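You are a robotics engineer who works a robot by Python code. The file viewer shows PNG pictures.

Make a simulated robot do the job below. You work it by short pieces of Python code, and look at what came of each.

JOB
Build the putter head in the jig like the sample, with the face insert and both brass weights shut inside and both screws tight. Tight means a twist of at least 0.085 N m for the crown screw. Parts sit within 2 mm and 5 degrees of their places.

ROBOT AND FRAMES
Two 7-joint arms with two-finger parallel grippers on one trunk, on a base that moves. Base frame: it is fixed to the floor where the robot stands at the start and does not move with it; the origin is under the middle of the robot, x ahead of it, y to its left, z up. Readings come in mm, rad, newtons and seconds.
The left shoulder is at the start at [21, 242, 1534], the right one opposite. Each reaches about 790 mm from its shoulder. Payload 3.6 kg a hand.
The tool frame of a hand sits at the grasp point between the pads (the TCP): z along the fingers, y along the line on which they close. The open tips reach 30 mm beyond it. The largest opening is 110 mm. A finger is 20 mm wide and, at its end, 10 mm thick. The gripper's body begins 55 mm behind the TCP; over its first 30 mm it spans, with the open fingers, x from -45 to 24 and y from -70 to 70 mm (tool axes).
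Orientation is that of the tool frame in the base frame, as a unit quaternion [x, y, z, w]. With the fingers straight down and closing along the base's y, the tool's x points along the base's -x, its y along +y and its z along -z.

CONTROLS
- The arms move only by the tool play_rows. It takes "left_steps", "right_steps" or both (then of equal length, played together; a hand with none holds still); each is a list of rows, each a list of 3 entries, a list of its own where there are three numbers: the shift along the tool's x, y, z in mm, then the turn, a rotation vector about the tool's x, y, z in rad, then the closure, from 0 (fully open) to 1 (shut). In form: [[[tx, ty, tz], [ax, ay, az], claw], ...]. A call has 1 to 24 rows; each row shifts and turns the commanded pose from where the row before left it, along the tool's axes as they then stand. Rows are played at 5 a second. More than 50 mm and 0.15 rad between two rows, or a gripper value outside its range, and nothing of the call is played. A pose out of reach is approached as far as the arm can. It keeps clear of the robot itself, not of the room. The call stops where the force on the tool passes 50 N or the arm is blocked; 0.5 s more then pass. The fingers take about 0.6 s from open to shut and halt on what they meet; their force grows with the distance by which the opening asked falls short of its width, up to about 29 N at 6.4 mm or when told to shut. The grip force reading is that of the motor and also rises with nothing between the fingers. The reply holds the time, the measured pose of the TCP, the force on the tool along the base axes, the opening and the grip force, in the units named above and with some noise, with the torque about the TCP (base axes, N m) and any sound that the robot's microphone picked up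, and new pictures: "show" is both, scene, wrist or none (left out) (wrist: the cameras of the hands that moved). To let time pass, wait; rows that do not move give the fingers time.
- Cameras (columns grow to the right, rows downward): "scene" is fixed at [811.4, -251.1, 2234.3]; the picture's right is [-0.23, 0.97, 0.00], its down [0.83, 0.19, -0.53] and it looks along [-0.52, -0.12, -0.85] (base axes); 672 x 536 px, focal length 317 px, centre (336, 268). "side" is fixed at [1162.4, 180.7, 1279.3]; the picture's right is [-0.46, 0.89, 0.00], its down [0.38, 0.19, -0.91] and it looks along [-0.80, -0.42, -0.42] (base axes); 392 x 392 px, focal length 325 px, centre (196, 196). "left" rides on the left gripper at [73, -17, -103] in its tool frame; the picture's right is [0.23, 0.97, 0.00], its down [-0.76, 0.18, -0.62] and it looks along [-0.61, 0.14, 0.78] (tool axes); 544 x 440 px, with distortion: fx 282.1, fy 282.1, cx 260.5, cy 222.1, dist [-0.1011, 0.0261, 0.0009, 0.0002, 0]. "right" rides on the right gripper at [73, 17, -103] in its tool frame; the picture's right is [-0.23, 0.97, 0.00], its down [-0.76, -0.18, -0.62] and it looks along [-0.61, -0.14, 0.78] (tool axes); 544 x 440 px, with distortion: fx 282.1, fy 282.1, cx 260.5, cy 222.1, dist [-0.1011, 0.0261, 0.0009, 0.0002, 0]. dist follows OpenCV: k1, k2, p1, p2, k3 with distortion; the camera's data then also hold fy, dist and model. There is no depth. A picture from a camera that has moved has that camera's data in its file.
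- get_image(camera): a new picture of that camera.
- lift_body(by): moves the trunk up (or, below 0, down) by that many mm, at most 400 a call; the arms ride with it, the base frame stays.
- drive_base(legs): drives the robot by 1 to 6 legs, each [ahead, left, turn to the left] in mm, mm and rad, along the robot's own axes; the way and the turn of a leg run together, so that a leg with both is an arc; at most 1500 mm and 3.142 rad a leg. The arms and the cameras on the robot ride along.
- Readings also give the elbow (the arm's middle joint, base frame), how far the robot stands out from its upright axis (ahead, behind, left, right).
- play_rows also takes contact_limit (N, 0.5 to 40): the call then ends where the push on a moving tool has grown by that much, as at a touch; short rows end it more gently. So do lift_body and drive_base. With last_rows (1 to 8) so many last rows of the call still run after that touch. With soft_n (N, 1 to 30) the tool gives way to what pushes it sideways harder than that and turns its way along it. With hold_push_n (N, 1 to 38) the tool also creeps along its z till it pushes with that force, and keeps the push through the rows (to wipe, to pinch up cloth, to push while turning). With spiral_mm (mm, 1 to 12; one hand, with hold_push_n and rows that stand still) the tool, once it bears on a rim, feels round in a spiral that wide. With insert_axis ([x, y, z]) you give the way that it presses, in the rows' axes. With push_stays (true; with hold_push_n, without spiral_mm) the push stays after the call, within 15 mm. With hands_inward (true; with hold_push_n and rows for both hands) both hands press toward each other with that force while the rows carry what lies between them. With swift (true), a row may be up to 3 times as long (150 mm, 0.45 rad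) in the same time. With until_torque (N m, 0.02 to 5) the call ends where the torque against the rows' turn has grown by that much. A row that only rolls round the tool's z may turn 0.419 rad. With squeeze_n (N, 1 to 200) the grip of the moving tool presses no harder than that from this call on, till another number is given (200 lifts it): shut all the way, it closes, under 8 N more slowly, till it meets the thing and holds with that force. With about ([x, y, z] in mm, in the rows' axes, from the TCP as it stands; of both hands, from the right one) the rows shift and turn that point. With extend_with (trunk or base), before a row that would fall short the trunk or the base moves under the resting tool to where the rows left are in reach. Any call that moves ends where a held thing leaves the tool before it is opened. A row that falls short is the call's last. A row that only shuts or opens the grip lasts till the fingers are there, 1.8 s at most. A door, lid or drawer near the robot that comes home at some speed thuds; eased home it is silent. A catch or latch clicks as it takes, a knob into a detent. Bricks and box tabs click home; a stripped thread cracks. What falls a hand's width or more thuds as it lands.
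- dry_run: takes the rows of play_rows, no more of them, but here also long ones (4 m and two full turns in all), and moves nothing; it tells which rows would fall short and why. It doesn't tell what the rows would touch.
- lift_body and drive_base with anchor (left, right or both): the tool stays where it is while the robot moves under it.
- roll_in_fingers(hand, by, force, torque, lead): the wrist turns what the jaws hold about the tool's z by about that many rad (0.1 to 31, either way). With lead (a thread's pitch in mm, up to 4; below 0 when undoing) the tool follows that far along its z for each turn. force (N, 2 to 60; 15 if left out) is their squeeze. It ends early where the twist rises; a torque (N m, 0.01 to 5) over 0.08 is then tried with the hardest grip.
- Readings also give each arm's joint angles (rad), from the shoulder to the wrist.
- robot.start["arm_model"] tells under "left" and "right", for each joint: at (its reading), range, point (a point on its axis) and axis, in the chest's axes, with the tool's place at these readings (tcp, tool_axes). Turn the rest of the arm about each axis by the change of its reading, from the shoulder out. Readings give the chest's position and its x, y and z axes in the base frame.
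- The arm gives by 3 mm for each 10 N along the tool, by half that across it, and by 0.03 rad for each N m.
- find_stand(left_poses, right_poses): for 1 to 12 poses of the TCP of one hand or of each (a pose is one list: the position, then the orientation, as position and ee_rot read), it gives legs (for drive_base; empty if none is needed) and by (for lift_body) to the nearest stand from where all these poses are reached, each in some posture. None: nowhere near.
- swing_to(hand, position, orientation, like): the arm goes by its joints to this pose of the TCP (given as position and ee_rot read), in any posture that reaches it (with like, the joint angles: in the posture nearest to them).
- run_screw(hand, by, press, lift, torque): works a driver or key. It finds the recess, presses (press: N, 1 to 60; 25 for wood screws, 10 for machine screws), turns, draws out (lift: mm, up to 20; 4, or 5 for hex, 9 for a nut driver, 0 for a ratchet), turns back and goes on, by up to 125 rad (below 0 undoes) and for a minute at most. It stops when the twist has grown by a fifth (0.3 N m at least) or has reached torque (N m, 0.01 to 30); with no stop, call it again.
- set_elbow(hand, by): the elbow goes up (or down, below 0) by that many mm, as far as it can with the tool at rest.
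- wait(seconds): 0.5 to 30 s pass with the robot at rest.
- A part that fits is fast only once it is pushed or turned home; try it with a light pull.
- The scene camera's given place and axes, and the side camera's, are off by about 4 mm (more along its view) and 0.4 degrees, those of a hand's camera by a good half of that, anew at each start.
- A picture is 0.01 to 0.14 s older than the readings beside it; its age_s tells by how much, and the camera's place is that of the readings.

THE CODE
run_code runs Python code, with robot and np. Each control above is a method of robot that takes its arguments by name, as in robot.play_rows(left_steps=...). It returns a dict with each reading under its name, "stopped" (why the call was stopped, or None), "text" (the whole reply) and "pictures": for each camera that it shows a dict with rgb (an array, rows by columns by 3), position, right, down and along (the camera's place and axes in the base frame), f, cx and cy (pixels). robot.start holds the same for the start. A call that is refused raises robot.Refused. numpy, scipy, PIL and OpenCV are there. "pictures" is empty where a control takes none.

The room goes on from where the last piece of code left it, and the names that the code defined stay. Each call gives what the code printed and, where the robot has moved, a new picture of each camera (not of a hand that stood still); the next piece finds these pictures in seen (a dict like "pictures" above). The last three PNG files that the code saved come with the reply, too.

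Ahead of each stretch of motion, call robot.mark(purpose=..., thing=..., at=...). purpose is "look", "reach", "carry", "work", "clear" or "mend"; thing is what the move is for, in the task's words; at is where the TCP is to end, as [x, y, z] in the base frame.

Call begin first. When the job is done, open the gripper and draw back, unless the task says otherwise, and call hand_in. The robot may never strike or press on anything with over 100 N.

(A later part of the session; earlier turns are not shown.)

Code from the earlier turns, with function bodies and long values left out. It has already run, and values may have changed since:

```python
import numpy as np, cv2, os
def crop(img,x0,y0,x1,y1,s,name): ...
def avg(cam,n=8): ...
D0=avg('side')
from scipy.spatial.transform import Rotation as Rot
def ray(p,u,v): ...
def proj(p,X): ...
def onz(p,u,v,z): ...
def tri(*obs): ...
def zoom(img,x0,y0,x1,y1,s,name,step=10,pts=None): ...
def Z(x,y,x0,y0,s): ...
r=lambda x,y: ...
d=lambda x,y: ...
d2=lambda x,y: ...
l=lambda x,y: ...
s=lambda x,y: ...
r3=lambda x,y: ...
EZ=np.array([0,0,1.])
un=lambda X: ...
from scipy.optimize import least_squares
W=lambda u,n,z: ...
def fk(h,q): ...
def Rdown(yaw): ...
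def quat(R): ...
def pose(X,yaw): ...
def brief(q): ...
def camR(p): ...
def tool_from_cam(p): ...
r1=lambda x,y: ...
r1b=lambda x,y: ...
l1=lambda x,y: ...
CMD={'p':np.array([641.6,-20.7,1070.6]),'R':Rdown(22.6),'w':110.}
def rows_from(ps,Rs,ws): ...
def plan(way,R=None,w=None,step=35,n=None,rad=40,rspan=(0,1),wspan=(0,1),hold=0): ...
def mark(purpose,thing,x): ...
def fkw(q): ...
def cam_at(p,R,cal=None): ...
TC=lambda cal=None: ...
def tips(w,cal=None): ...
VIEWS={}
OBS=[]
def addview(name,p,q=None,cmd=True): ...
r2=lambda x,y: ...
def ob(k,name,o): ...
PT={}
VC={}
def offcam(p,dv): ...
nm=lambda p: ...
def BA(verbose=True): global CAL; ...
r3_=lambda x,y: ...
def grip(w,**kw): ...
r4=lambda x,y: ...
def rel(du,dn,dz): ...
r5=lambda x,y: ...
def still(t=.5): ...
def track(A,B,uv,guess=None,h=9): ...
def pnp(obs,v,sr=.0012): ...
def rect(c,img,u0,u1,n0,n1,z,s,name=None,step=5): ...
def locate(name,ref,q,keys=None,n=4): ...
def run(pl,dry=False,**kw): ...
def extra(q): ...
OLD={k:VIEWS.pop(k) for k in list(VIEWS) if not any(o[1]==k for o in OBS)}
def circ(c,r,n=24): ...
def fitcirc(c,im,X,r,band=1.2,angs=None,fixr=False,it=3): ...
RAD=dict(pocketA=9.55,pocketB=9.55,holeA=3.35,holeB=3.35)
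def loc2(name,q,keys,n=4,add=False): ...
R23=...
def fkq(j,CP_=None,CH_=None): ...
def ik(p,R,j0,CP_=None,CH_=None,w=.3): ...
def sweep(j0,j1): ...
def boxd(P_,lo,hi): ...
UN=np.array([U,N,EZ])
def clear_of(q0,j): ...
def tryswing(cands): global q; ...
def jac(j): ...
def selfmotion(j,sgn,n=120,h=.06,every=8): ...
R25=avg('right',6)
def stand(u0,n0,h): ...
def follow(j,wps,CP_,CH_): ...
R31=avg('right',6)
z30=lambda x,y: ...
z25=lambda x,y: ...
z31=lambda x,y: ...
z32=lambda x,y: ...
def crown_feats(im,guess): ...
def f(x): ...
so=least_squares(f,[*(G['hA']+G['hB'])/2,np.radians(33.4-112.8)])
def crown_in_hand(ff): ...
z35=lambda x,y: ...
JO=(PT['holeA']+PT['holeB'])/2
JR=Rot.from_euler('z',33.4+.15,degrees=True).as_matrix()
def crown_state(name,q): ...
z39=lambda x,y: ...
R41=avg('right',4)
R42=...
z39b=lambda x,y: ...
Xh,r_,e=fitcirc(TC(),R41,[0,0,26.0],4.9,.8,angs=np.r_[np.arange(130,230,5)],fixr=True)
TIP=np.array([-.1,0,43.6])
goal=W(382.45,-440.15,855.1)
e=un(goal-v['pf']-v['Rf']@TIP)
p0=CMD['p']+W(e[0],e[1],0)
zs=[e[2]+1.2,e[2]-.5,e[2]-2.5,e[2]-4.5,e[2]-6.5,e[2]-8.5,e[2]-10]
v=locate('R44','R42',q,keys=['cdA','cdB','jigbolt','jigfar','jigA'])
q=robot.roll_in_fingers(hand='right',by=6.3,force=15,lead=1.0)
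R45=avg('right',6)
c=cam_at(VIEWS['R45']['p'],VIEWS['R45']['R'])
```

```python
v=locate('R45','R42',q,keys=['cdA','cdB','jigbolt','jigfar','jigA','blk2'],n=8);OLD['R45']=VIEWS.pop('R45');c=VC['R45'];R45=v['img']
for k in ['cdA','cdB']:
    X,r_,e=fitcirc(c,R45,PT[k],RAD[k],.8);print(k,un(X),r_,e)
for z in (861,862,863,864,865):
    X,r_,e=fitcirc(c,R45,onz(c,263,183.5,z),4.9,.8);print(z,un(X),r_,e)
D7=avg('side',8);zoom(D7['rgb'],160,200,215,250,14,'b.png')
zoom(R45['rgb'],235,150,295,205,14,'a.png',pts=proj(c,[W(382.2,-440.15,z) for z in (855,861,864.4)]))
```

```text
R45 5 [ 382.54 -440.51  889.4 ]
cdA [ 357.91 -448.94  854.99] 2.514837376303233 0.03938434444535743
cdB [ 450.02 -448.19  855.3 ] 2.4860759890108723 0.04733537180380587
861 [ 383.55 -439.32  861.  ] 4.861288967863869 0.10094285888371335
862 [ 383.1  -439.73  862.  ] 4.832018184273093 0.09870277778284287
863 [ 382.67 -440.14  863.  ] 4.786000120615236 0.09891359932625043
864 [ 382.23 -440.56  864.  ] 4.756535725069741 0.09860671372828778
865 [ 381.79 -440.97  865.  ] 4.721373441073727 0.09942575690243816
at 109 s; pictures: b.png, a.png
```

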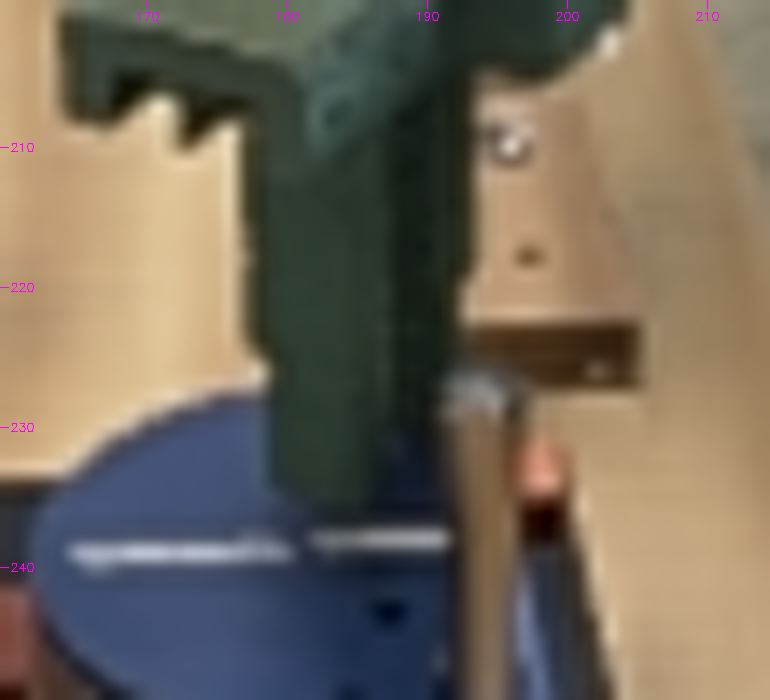

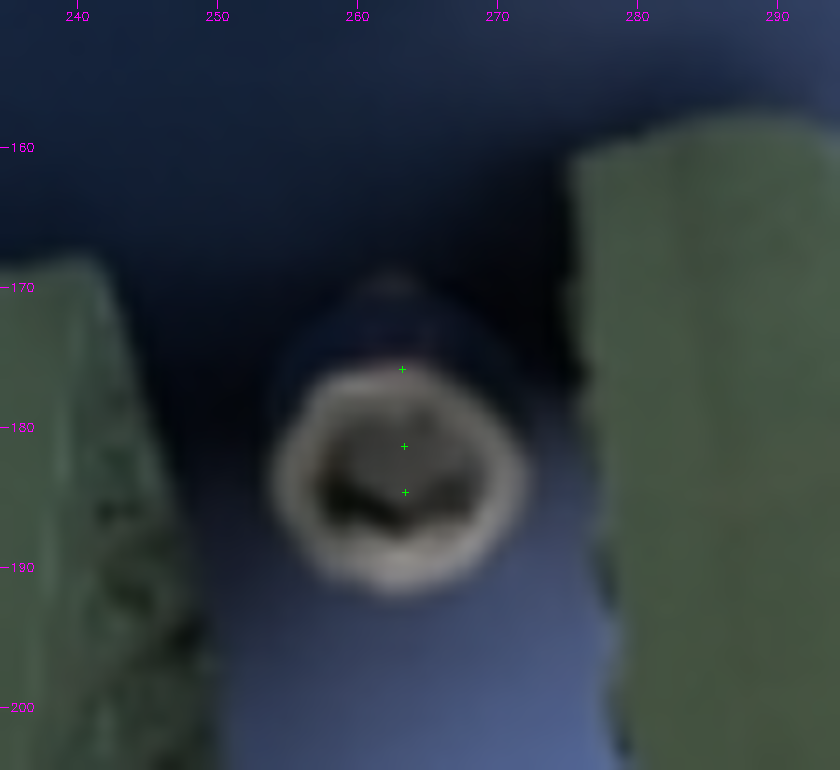

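```python
CMD.update(p=v['pf'].copy(),R=v['Rf'].copy(),w=17.)
tgt=(192.0,-396.4,862)
pl=plan([(378,-439,912),(205,-399,900),tgt],R=99,rad=35,rspan=(.1,.9));run(pl,dry=True)
mark('reach','crown screw',(192,-396.4,848.5))
q=run(pl)
R46=avg('right',6);addview('R46',R46,q,False);v=VIEWS['R46'];c=cam_at(v['p'],v['R'])
X,r_,e=fitcirc(c,R46,PT['screw1'],4.8,1.3);print(un(X),r_,e,un(v['p']))
zoom(R46['rgb'],130,110,350,260,5,'a.png',pts=proj(c,[X,PT['blk1'],PT['blk2']]))
D8=avg('side',8);zoom(D8['rgb'],160,215,215,265,14,'b.png',pts=proj(VC['D'],[W(382.2,-440.15,z) for z in (855,864)]))
zoom(R46['rgb'],0,180,160,340,6,'c.png',pts=proj(c,[W(382.2,-440.15,z) for z in (855,864)]))
```

```text
9 every row is in reach
t 111.3 stop None | un [ 192.55 -397.55  862.7 ] yaw 99.17 tilt(u,n) -0.14 0.08 F [-0.86 -0.03  0.3 ] M [-0.04, 0.03, 0.0] w 16.8 g 0.1
[ 191.94 -396.85  821.8 ] 3.8524845165116592 0.1884205183300025 [ 191.87 -397.38  861.91]
at 111 s; pictures: scene, right, side, a.png, b.png, c.png
```

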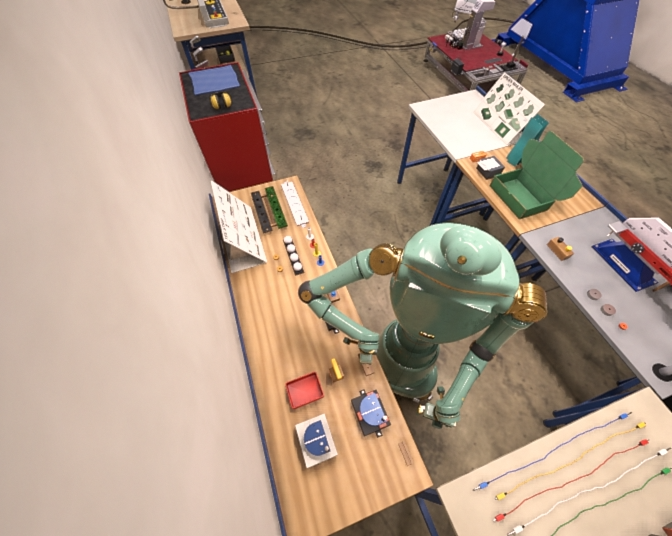

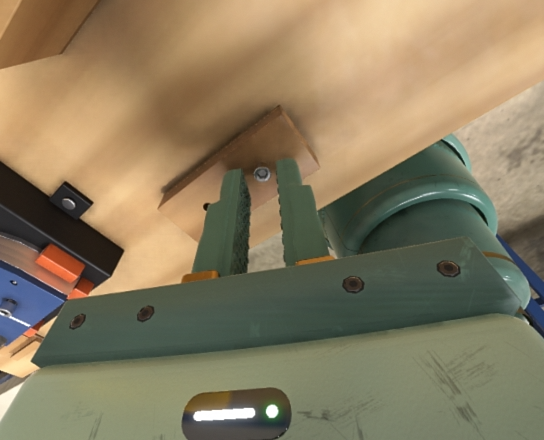

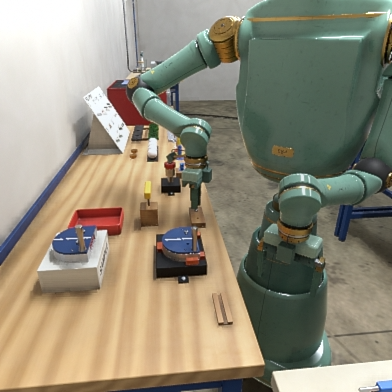

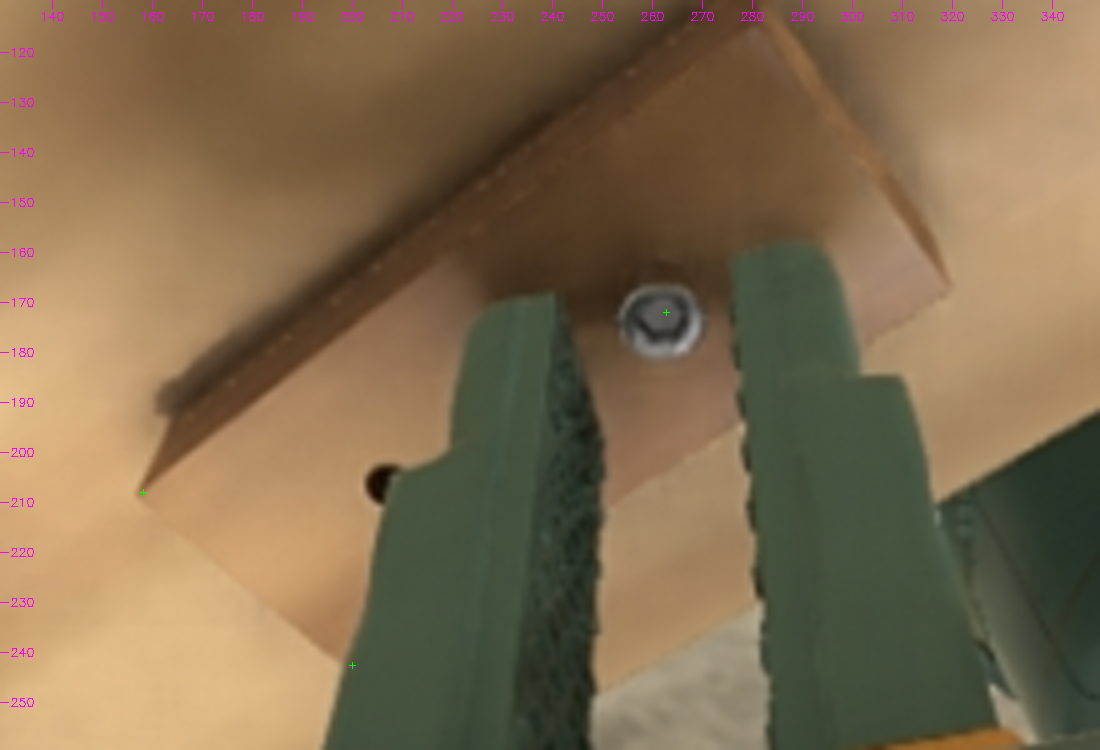

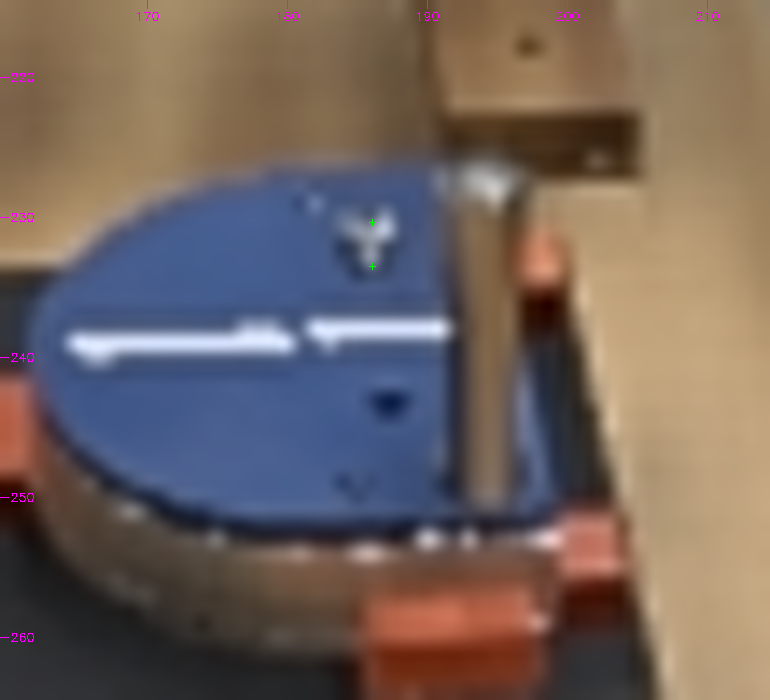

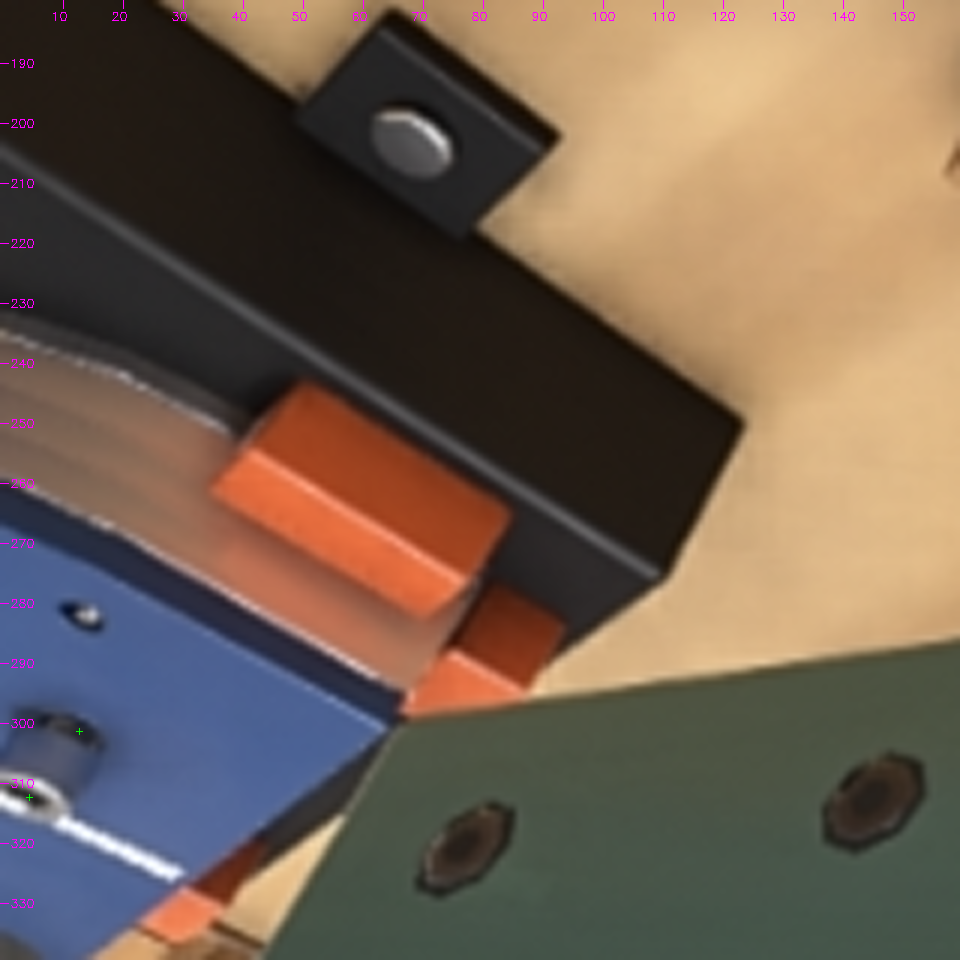

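```python
X=onz(c,*Z(661,321,130,110,5),821.9);e=un(X-v['p']);print(e)
q=run(plan([rel(e[0],e[1],848.6-862.1)],n=2))
q=grip(0,squeeze_n=20)
R47=avg('right',4);z47=(q['right_position'][2]+tool_from_cam(R47)[0][2])/2;print(z47)
zoom(R47['rgb'],230,150,300,210,8,'b.png',pts=proj(TC(),[0,0,26]))
if 6<q['right_width']<11:
    CMD['p']=(CMD['p']+np.array(q['right_position'])+tool_from_cam(R47)[0])/3
    tgt=(425.3,-441.8,909)
    mark('carry','crown screw',tgt)
    x=un(CMD['p'])
    q=run(plan([(x[0],x[1],927),(408,-453,923),tgt],R=97,rad=40,step=28));print(q['right_joint angles'])
    R48=avg('right',8);addview('R48',R48,q,False);c=cam_at(VIEWS['R48']['p'],VIEWS['R48']['R'])
    zoom(R48['rgb'],130,20,400,230,4.5,'a.png',pts=proj(c,[PT[k] for k in ['chA','chB','cdA','cdB','jigfar','jigA','jigbolt2','jigbolt']]))
```

```text
[  1.13   1.05 -40.01]
t 112.1 stop None | un [ 192.99 -395.44  846.3 ] yaw 99.17 tilt(u,n) -0.14 0.08 F [-0.28 -0.42 -0.5 ] M [0.02, 0.0, -0.05] w 16.8 g 0.1
t 112.8 stop None | un [ 192.71 -395.5   846.2 ] yaw 99.17 tilt(u,n) -0.14 0.08 F [-0.19 -0.47  1.3 ] M [0.0, -0.01, -0.03] w 9.2 g 18.8
    right_mean force: [0.05, -0.02, 0.76]
847.1592362001163
t 116.2 stop None | un [ 424.92 -441.17  909.6 ] yaw 97.22 tilt(u,n) -0.16 -0.28 F [-0.72 -0.    0.9 ] M [-0.05, 0.0, 0.04] w 9.1 g 17.9
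[1.147, 0.372, -1.47, 1.457, 1.651, -1.733, -0.201]
at 116 s; pictures: scene, right, side, b.png, a.png
```

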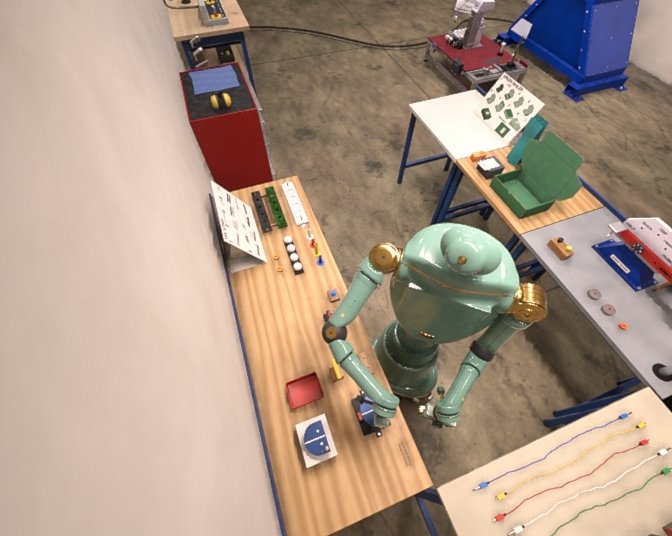

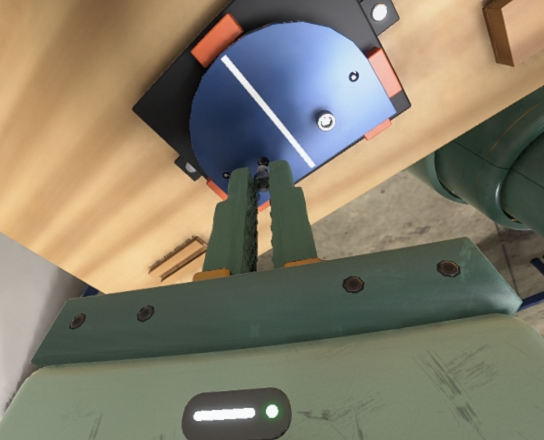

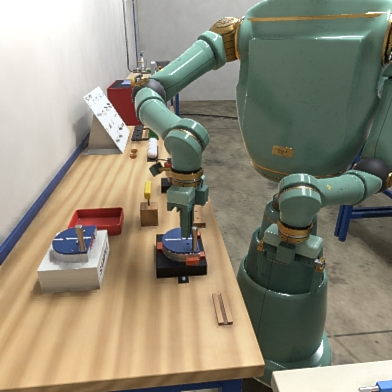

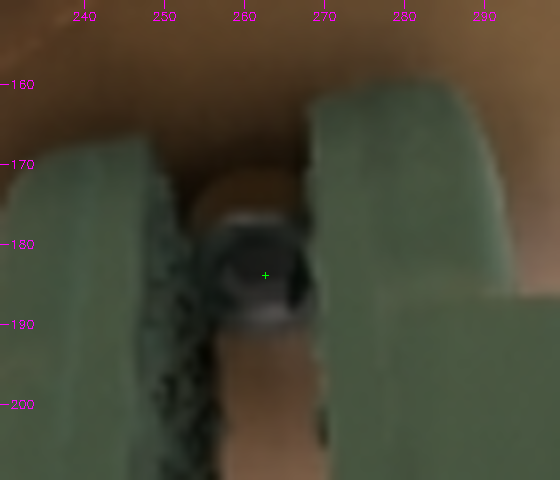

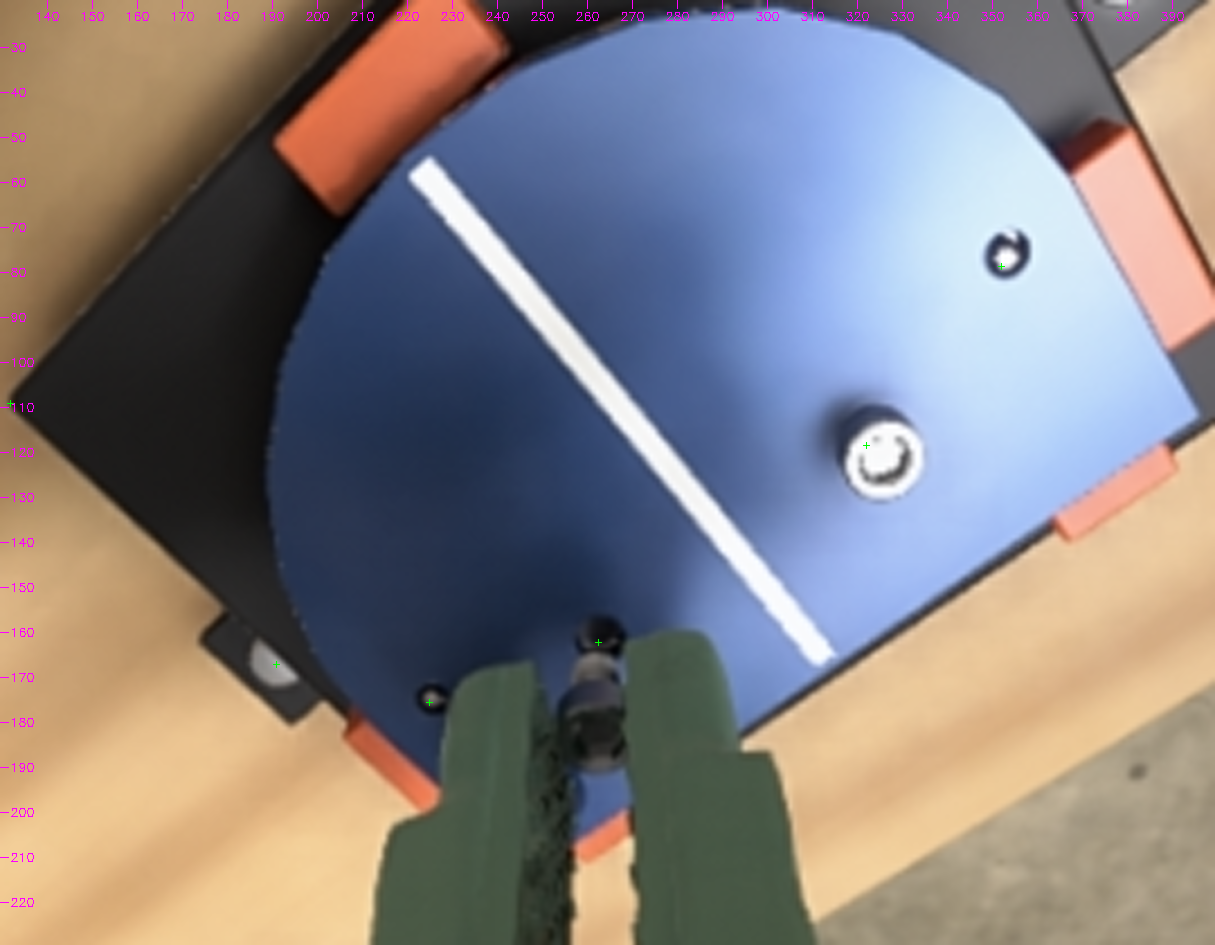

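```python
z48=lambda x,y:Z(x,y,130,20,4.5)
for k,xy in dict(jigfar=(9,400),ear1=(198,639),ear2=(292,725),or1=(274,145)).items():ob(k,'R48',z48(*xy))
for k in ['jigbolt','jigA']:
    uv=[o[2] for o in OBS if o[:2]==(k,'R42')][0];t_,cc=track(R42,R48,uv,proj(c,PT[k])[0]);print(k,t_,cc)
    if cc>.85:ob(k,'R48',t_)
BA(['R48']);v=VIEWS['R48'];c=VC['R48']
H,r_,e=fitcirc(c,R48,onz(c,*z48(601,637),855.1),3.5,.7,angs=np.arange(180,375,5),fixr=True);print('hole',un(H),e)
X,r_,e=fitcirc(c,R48,onz(c,*z48(1007,254),855.1),2.5,.7);print('dA',un(X),r_,e)
for z in(863,864,865):print('headA',un(fitcirc(c,R48,onz(c,*z48(883,459),z),4.6,.7)[0]))
Xt,_,e=fitcirc(TC(),R48,[.3,0,42.8],2.9,1,angs=np.arange(-60,65,5),fixr=True);print('tip',Xt,e)
print('hole in tool',v['Rf'].T@(H-v['pf']),un(v['pf']))
zoom(R48['rgb'],235,140,295,200,12,'a.png',pts=np.r_[proj(c,circ(H,3.5,8)),proj(TC(),circ(Xt,2.9,8))])
```

```text
jigbolt [379.04  12.08] 0.9642846465533033
jigA [411.93 103.89] 0.9871369415092209
cal [ 2.74 -0.46 -1.04] [-0.02 -0.    0.06] sd [0.28 0.21 0.55] [0.06 0.07 0.05] pad [ 9.83  0.99 30.02] rms 0.6 max 2.9
  outlier cornerA L0 [-1.   -0.35]
R48 [0.3  0.26 0.01] [ 0.01  0.01 -0.02]
hole [ 425.9  -440.09  855.1 ] 0.05254600473161286
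dA [ 357.82 -448.73  855.1 ] 2.655506030732063 0.0472694537321352
headA [ 382.06 -439.96  863.  ]
headA [ 382.02 -440.37  864.  ]
headA [ 381.99 -440.77  865.  ]
tip [ 0.05 -0.26 42.8 ] 0.04464014490434165
hole in tool [-1.15  0.11 54.52] [ 425.6  -440.91  909.63]
at 116 s; pictures: a.png
```

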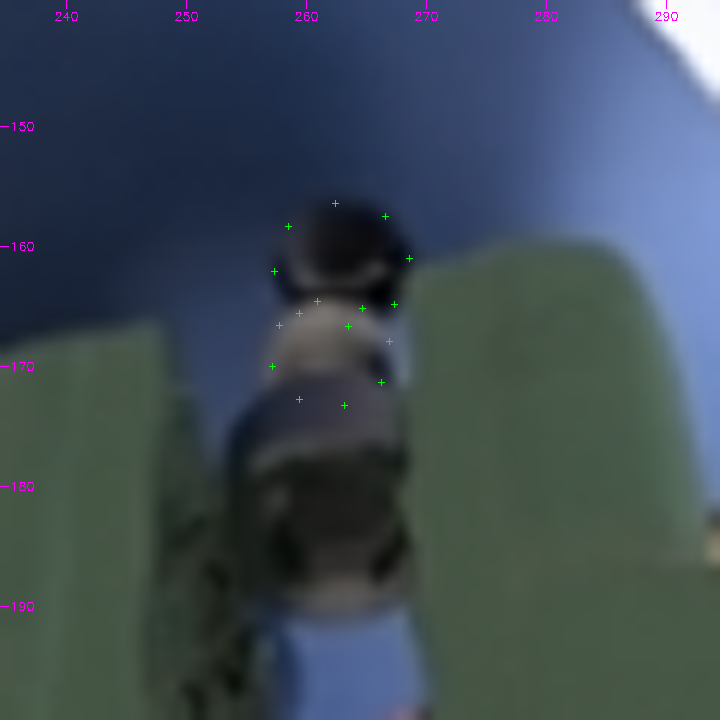

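```python
TIP=np.array([.05,-.25,43.4]);goal=W(426.0,-440.05,855.1);JK=['jigfar','ear1','ear2','or1','jigbolt','jigA']
def locB(name,q):
    v=locate(name,'R48',q,keys=JK);OLD[name]=VIEWS.pop(name);return v
e=un(goal-v['pf']-v['Rf']@TIP);print(e)
mark('carry','crown screw',(426,-440,890))
q=run(plan([rel(e[0],e[1],e[2]+2.5)],n=2))
v=locB('R49',q);e=un(goal-v['pf']-v['Rf']@TIP);print('err',e)
p0=CMD['p']+W(e[0],e[1],0)
zs=[e[2]+1.2,e[2]-.5,e[2]-2.5,e[2]-4.5,e[2]-6.5,e[2]-8.3,e[2]-9.3]
q=run(([p0+EZ*z for z in zs],[CMD['R']]*len(zs),[0]*len(zs)),contact_limit=4)
v=locB('R50',q);print('err',un(goal-v['pf']-v['Rf']@TIP))
zoom(v['img']['rgb'],235,140,295,200,10,'a.png',pts=proj(VC['R50'],circ(goal,3.5,8)))
```

```text
[  0.28   1.22 -11.13]
t 116.9 stop None | un [ 426.55 -440.69  901.8 ] yaw 97.22 tilt(u,n) -0.02 -0.36 F [ 0.61 -0.16 -0.3 ] M [-0.01, 0.0, 0.03] w 9.1 g 18.4
R49 6 [ 426.25 -439.9   901.62]
err [-0.48  0.17 -3.12]
t 118.5 stop None | un [ 426.94 -439.75  890.3 ] yaw 97.38 tilt(u,n) 0.01 -0.47 F [1.36 0.06 2.1 ] M [0.0, -0.02, 0.02] w 9.1 g 18.5
R50 6 [ 426.51 -439.19  889.57]
err [-0.7  -0.41  8.93]
at 119 s; pictures: scene, right, side, a.png
```

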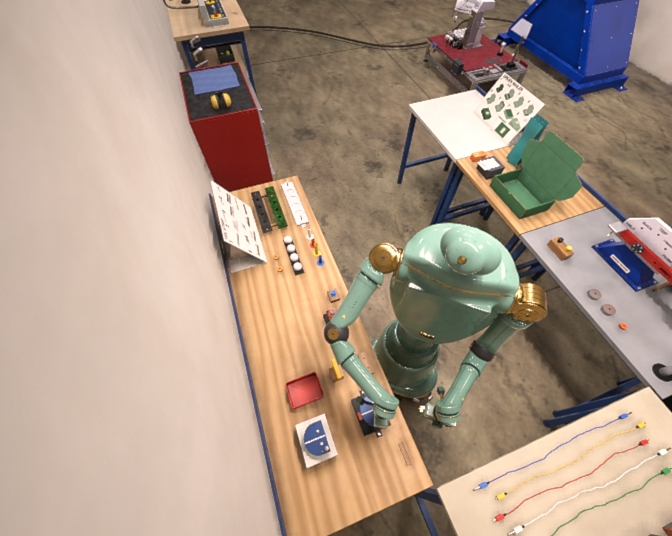

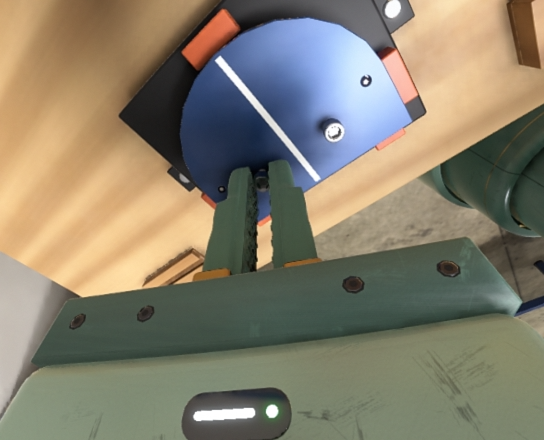

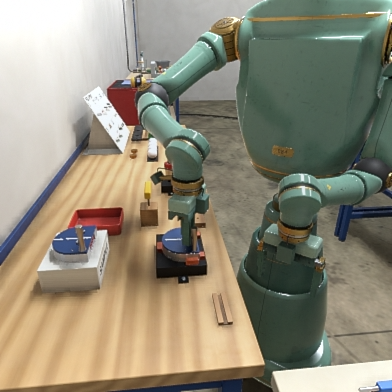

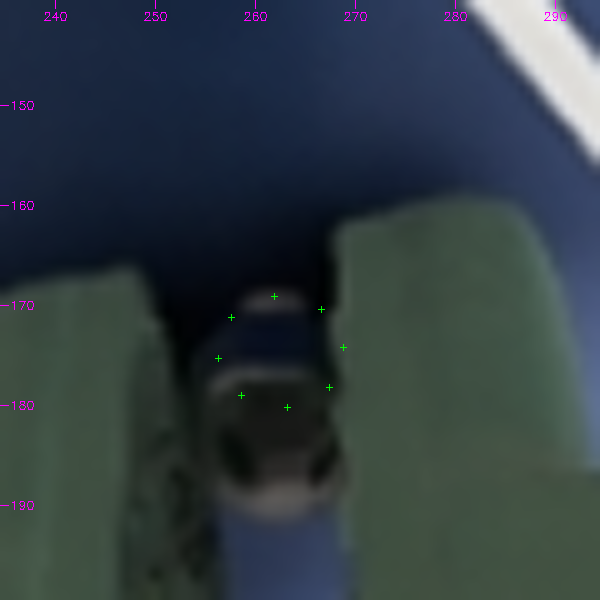

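```python
mark('work','crown screw',(426,-440,889))
def strokes(n,first):
    ps=[];Rs=[];ws=[];p=CMD['p'].copy();R=CMD['R'].copy();S_=Rot.from_rotvec([0,0,.407]).as_matrix()
    def add(w):ps.append(p.copy());Rs.append(R.copy());ws.append(w)
    for i in range(n):
        if first and i==0:p+=W(-.3,-.4,-.1);add(0)
        else:
            for k in range(3):R=R@S_.T;add(17)
            add(0);p+=EZ*-.2;add(0)
        for k in range(3):R=R@S_;add(0)
        add(17)
    return ps,Rs,ws
_rf=rows_from
def rows_from(ps,Rs,ws):return [[np.round(a_,6).tolist(),np.round(b_,7).tolist(),c_] for a_,b_,c_ in _rf(ps,Rs,ws)]
q=run(strokes(2,True),contact_limit=12,squeeze_n=15)
if not q['stopped']:q=run(strokes(2,False),contact_limit=12)
R51=avg('right',8);addview('R51',R51,q,False);c=cam_at(VIEWS['R51']['p'],VIEWS['R51']['R'])
zoom(R51['rgb'],130,0,400,230,4.5,'a.png',pts=proj(c,[PT[k] for k in ['cdA','cdB','jigfar','jigA','or1','jigbolt']]+[W(426.1,-440.05,864),W(382.1,-440.15,864)]))
```

```text
t 123.1 stop None | un [ 424.   -440.57  888.7 ] yaw 27.29 tilt(u,n) -0.29 -0.14 F [0.02 0.94 1.  ] M [-0.02, -0.01, -0.02] w 17.0 g 0.1
t 129.1 stop None | un [ 424.87 -441.61  887.8 ] yaw 27.18 tilt(u,n) 0.14 -0.29 F [0.47 0.53 0.6 ] M [0.0, 0.0, -0.02] w 16.7 g 0.1
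at 129 s; pictures: scene, right, side, a.png
```

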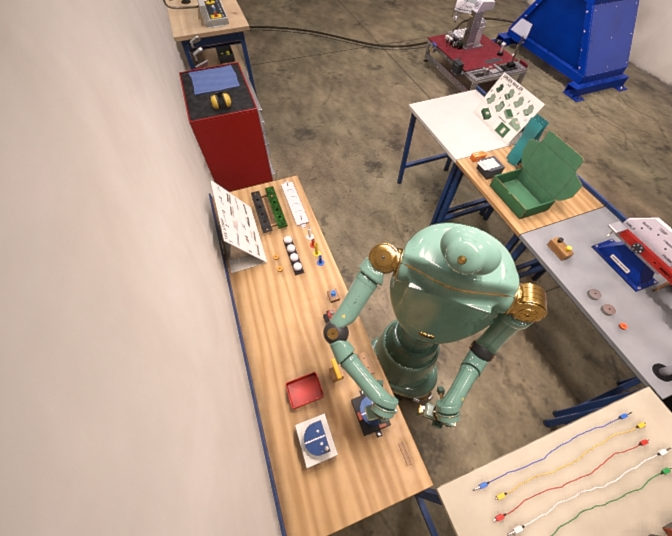

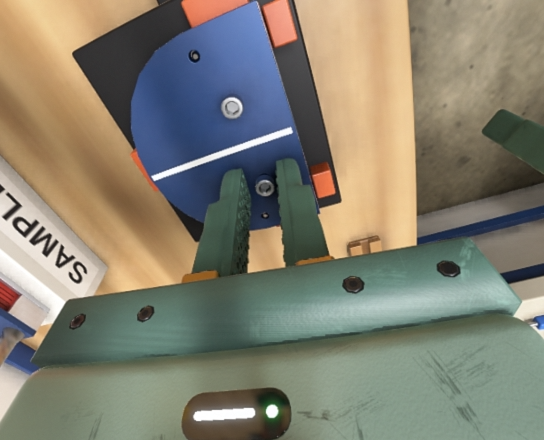

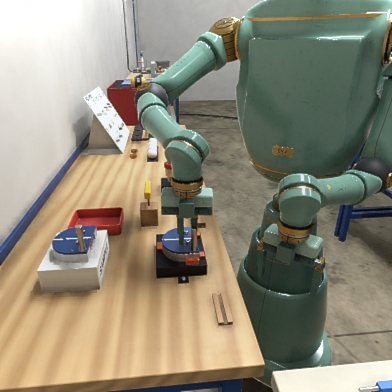

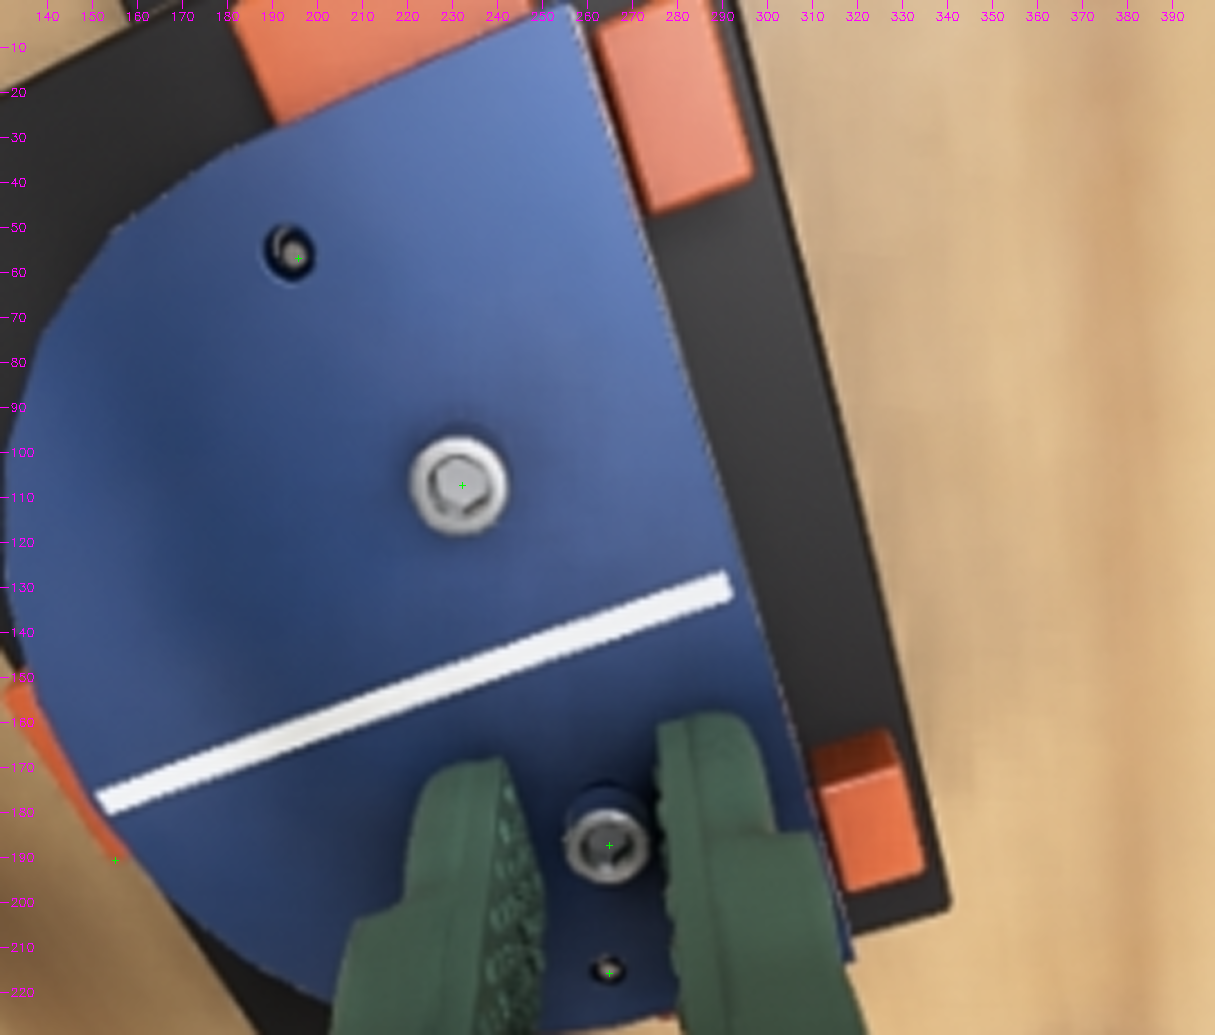

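```python
CMD.update(p=VIEWS['R51']['p'].copy(),R=VIEWS['R51']['R'].copy())
tgt=(215,-537,962)
pl=plan([(421,-442,925),(310,-510,970),tgt],R=33.4,w=32,rad=50,rspan=(.1,.8),wspan=(.3,.5));run(pl,dry=True)
mark('reach','hex key',(215,-537,925))
q=run(pl);print(q['right_joint angles'])
R52=avg('right',8);addview('R52',R52,q,False);c=cam_at(VIEWS['R52']['p'],VIEWS['R52']['R'])
zoom(R52['rgb'],180,60,350,240,6,'a.png',pts=proj(c,[PT['keyA'],PT['keyB']]))
VIEWS['R23']=OLD['R23'];c23=cam_at(VIEWS['R23']['pf'],VIEWS['R23']['Rf'])
zoom(R23['rgb'],0,15,160,170,7,'b.png',pts=proj(c23,[PT['keyB']]))
zoom(D0['rgb'],132,172,166,232,16,'c.png',5,pts=proj(VC['D'],[PT['keyA'],PT['keyB']]))
```

```text
10 every row is in reach
t 131.5 stop None | un [ 216.78 -537.38  965.2 ] yaw 33.35 tilt(u,n) -0.25 -0.04 F [ 0.47  0.17 -0.7 ] M [-0.04, 0.03, 0.02] w 32.0 g 0.1
[1.105, 1.131, -1.403, 2.066, 1.728, -1.681, 0.745]
at 132 s; pictures: scene, right, side, a.png, b.png, c.png
```

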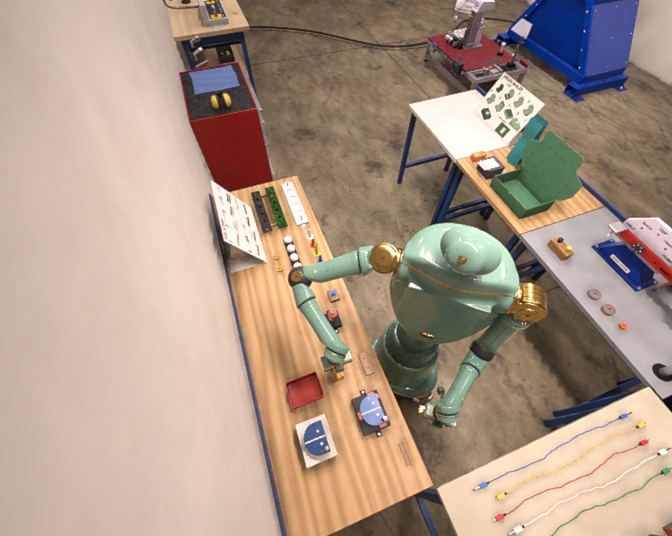

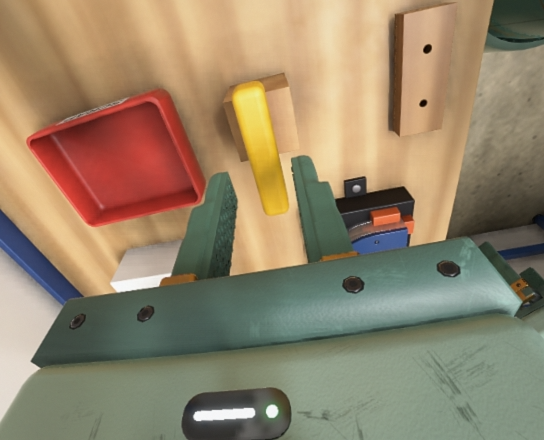

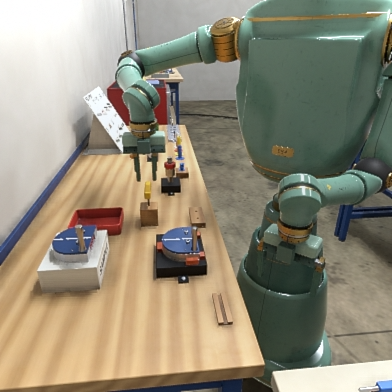

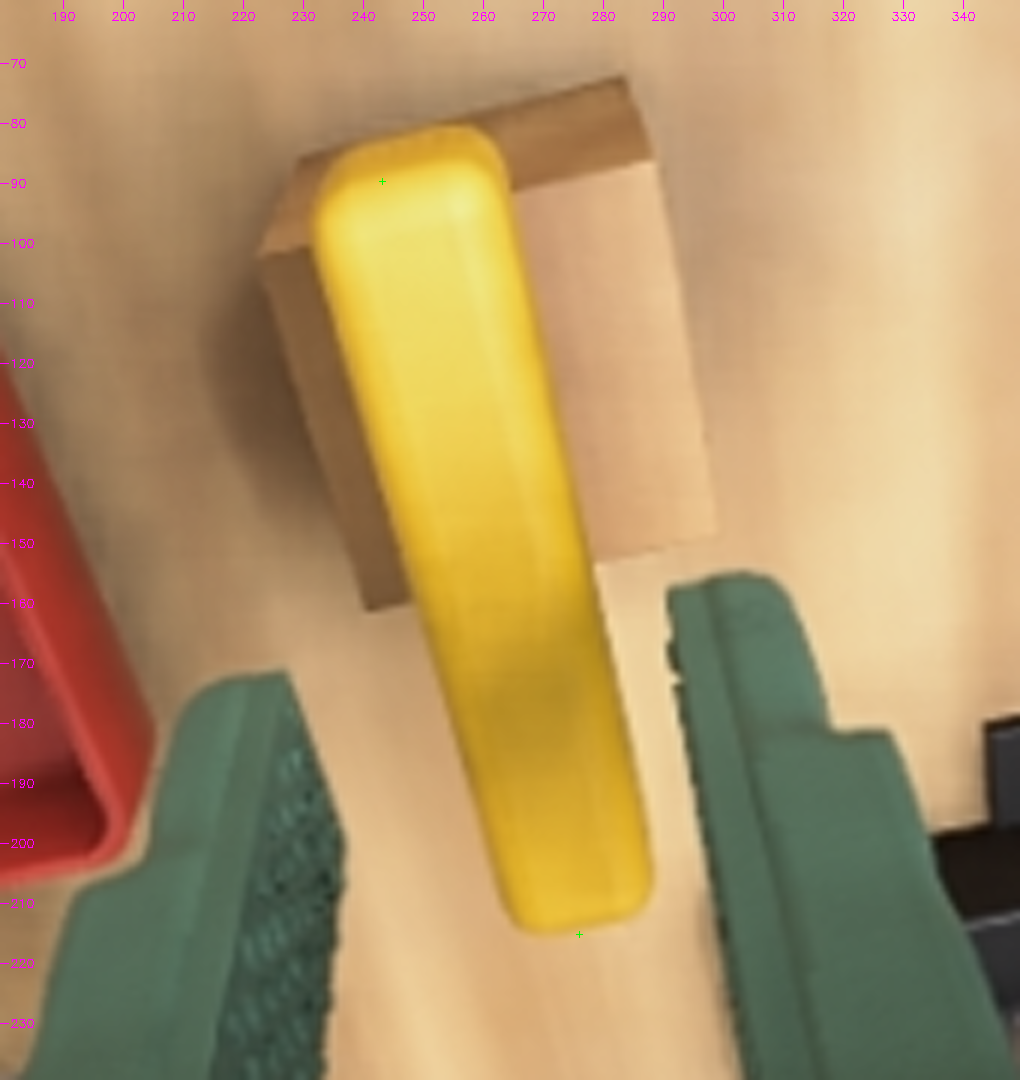

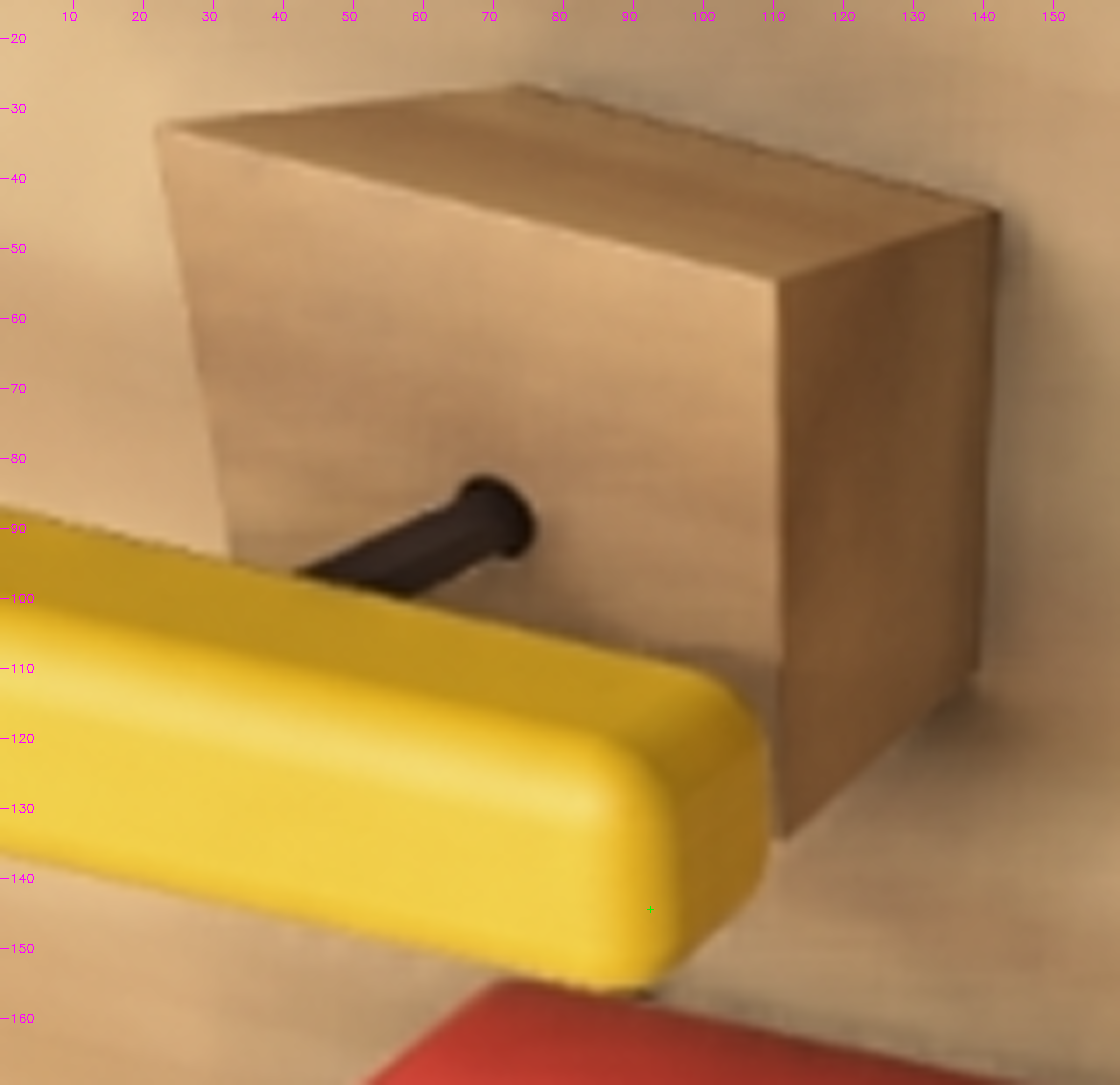

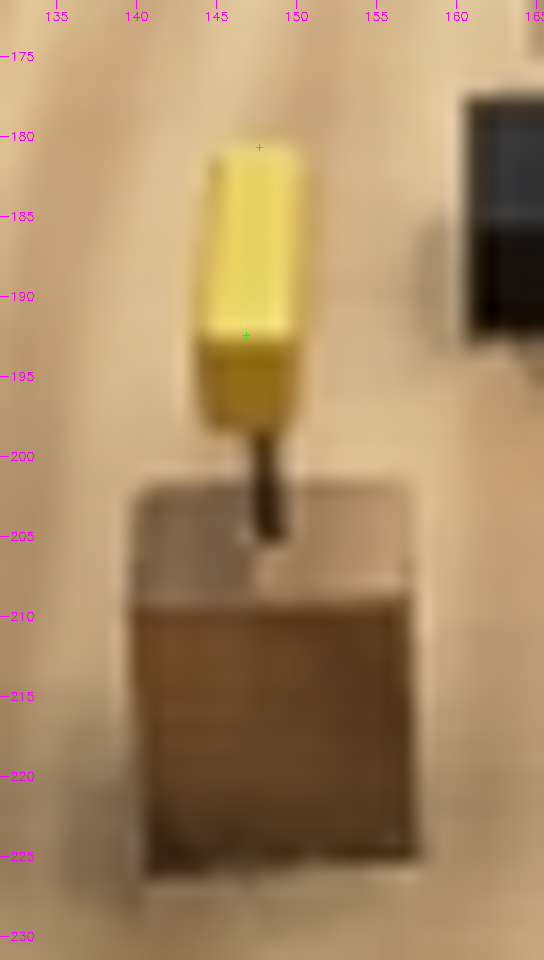

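```python
z52=lambda x,y:Z(x,y,180,60,6);z23=lambda x,y:Z(x,y,0,15,7)
for k,xy in dict(kb_mp=(656,159),kb_mm=(256,259),kb_pm=(367,613),kb_pp=(717,535)).items():ob(k,'R52',z52(*xy))
ob('jigbolt','R52',(356.2,187.8))
for k,xy in dict(kb_mp=(152,123),kb_pp=(777,282),kb_pm=(780,843)).items():ob(k,'R23',z23(*xy))
for k in['pocketB','holeB']:ob(k,'R23',proj(c23,fitcirc(c23,R23,PT[k],RAD[k],1.)[0])[0])
ob('kb_pp','R31',z31(497,332));ob('kb_mp','R31',z31(762,230));ob('kb_pp','R25',z25(533,782));ob('kb_pm','R25',z25(735,815))
BA(['kb_mp','kb_mm','kb_pm','kb_pp','R52','R23'])
KB=np.mean([PT[k] for k in['kb_mp','kb_mm','kb_pm','kb_pp']],0);print(un(KB))
KH,r_,e=fitcirc(VC['R23'],R23,KB,3.3,1,angs=np.arange(0,220,5));print('hole',un(KH),r_,e)
def sil(im,box):
    x0,y0,x1,y1=box;a_=cv2.resize(im['rgbf'][y0:y1,x0:x1],None,fx=4,fy=4,interpolation=cv2.INTER_CUBIC)
    m=((a_[...,1]-a_[...,2])/(a_[...,0]+1)>.42)&(a_[...,0]>120)
    cs=max(cv2.findContours(m.astype(np.uint8),cv2.RETR_EXTERNAL,cv2.CHAIN_APPROX_NONE)[0],key=len)[::12,0]
    cs=cs[(cs[:,0]>6)&(cs[:,1]>6)&(cs[:,0]<a_.shape[1]-6)&(cs[:,1]<a_.shape[0]-6)]
    return np.c_[x0+(cs[:,0]+.5)/4-.5,y0+(cs[:,1]+.5)/4-.5]
SIL={'R52':sil(R52,(220,70,295,225)),'R31':sil(R31,(0,0,200,95)),'R25':sil(R25,(155,200,195,280)),'R23':sil(R23,(0,80,115,165))}
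RY=[ray(VC[n_],*uv) for n_ in SIL for uv in SIL[n_]];O_=np.array([x[0] for x in RY]);D_=np.array([x[1] for x in RY])
def sdfres(O_,D_,cen,R,h,rad):
    t0=((cen-O_)*D_).sum(1);T=t0[:,None]+np.arange(-45,45,.3)[None];P_=(O_[:,None]+T[...,None]*D_[:,None]-cen)@R
    qv=np.abs(P_)-(h-rad);return (np.linalg.norm(np.maximum(qv,0),axis=2)+np.minimum(qv.max(2),0)-rad).min(1)
def f(x):return np.r_[sdfres(O_,D_,W(*x[:3]),UN.T@Rot.from_rotvec(x[3:6]).as_matrix(),x[6:9],x[9]),x[3]/.02]
so=least_squares(f,[214,-536,905,0,0,0,42,8,9,3],loss='cauchy',f_scale=.3,x_scale=[1,1,1,.02,.02,.02,1,1,1,1]);KX=so.x
print(KX[:3],np.degrees(KX[3:6]),KX[6:],np.median(np.abs(so.fun)));print(un(VIEWS['R52']['pf']))
```

```text
cal [ 2.74 -0.46 -0.98] [-0.02 -0.01  0.08] sd [0.26 0.2  0.55] [0.06 0.07 0.05] pad [ 9.82  0.97 30.02] rms 0.64 max 5.0
  outlier cornerA L0 [-1.01 -0.34]
  outlier kb_pm R25 [-1.76  0.49]
kb_mp [ 190.12 -511.67  853.35] [0.26 0.27 0.75]
kb_pm [ 239.93 -561.56  853.17] [0.33 0.37 0.82]
kb_pp [ 239.79 -511.57  853.44] [0.25 0.24 0.69]
R52 [-0.07 -0.26 -0.07] [-0.02 -0.02 -0.05]
R23 [ 0.72 -0.33 -0.  ] [ 0.01 -0.02  0.06]
Traceback (most recent call last):
  File "code75", line 9, in <module>
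    KB=np.mean([PT[k] for k in['kb_mp','kb_mm','kb_pm','kb_pp']],0);print(un(KB))
                ~~^^^
KeyError: 'kb_mm'
at 132 s; pictures: none, as the robot has not moved
```

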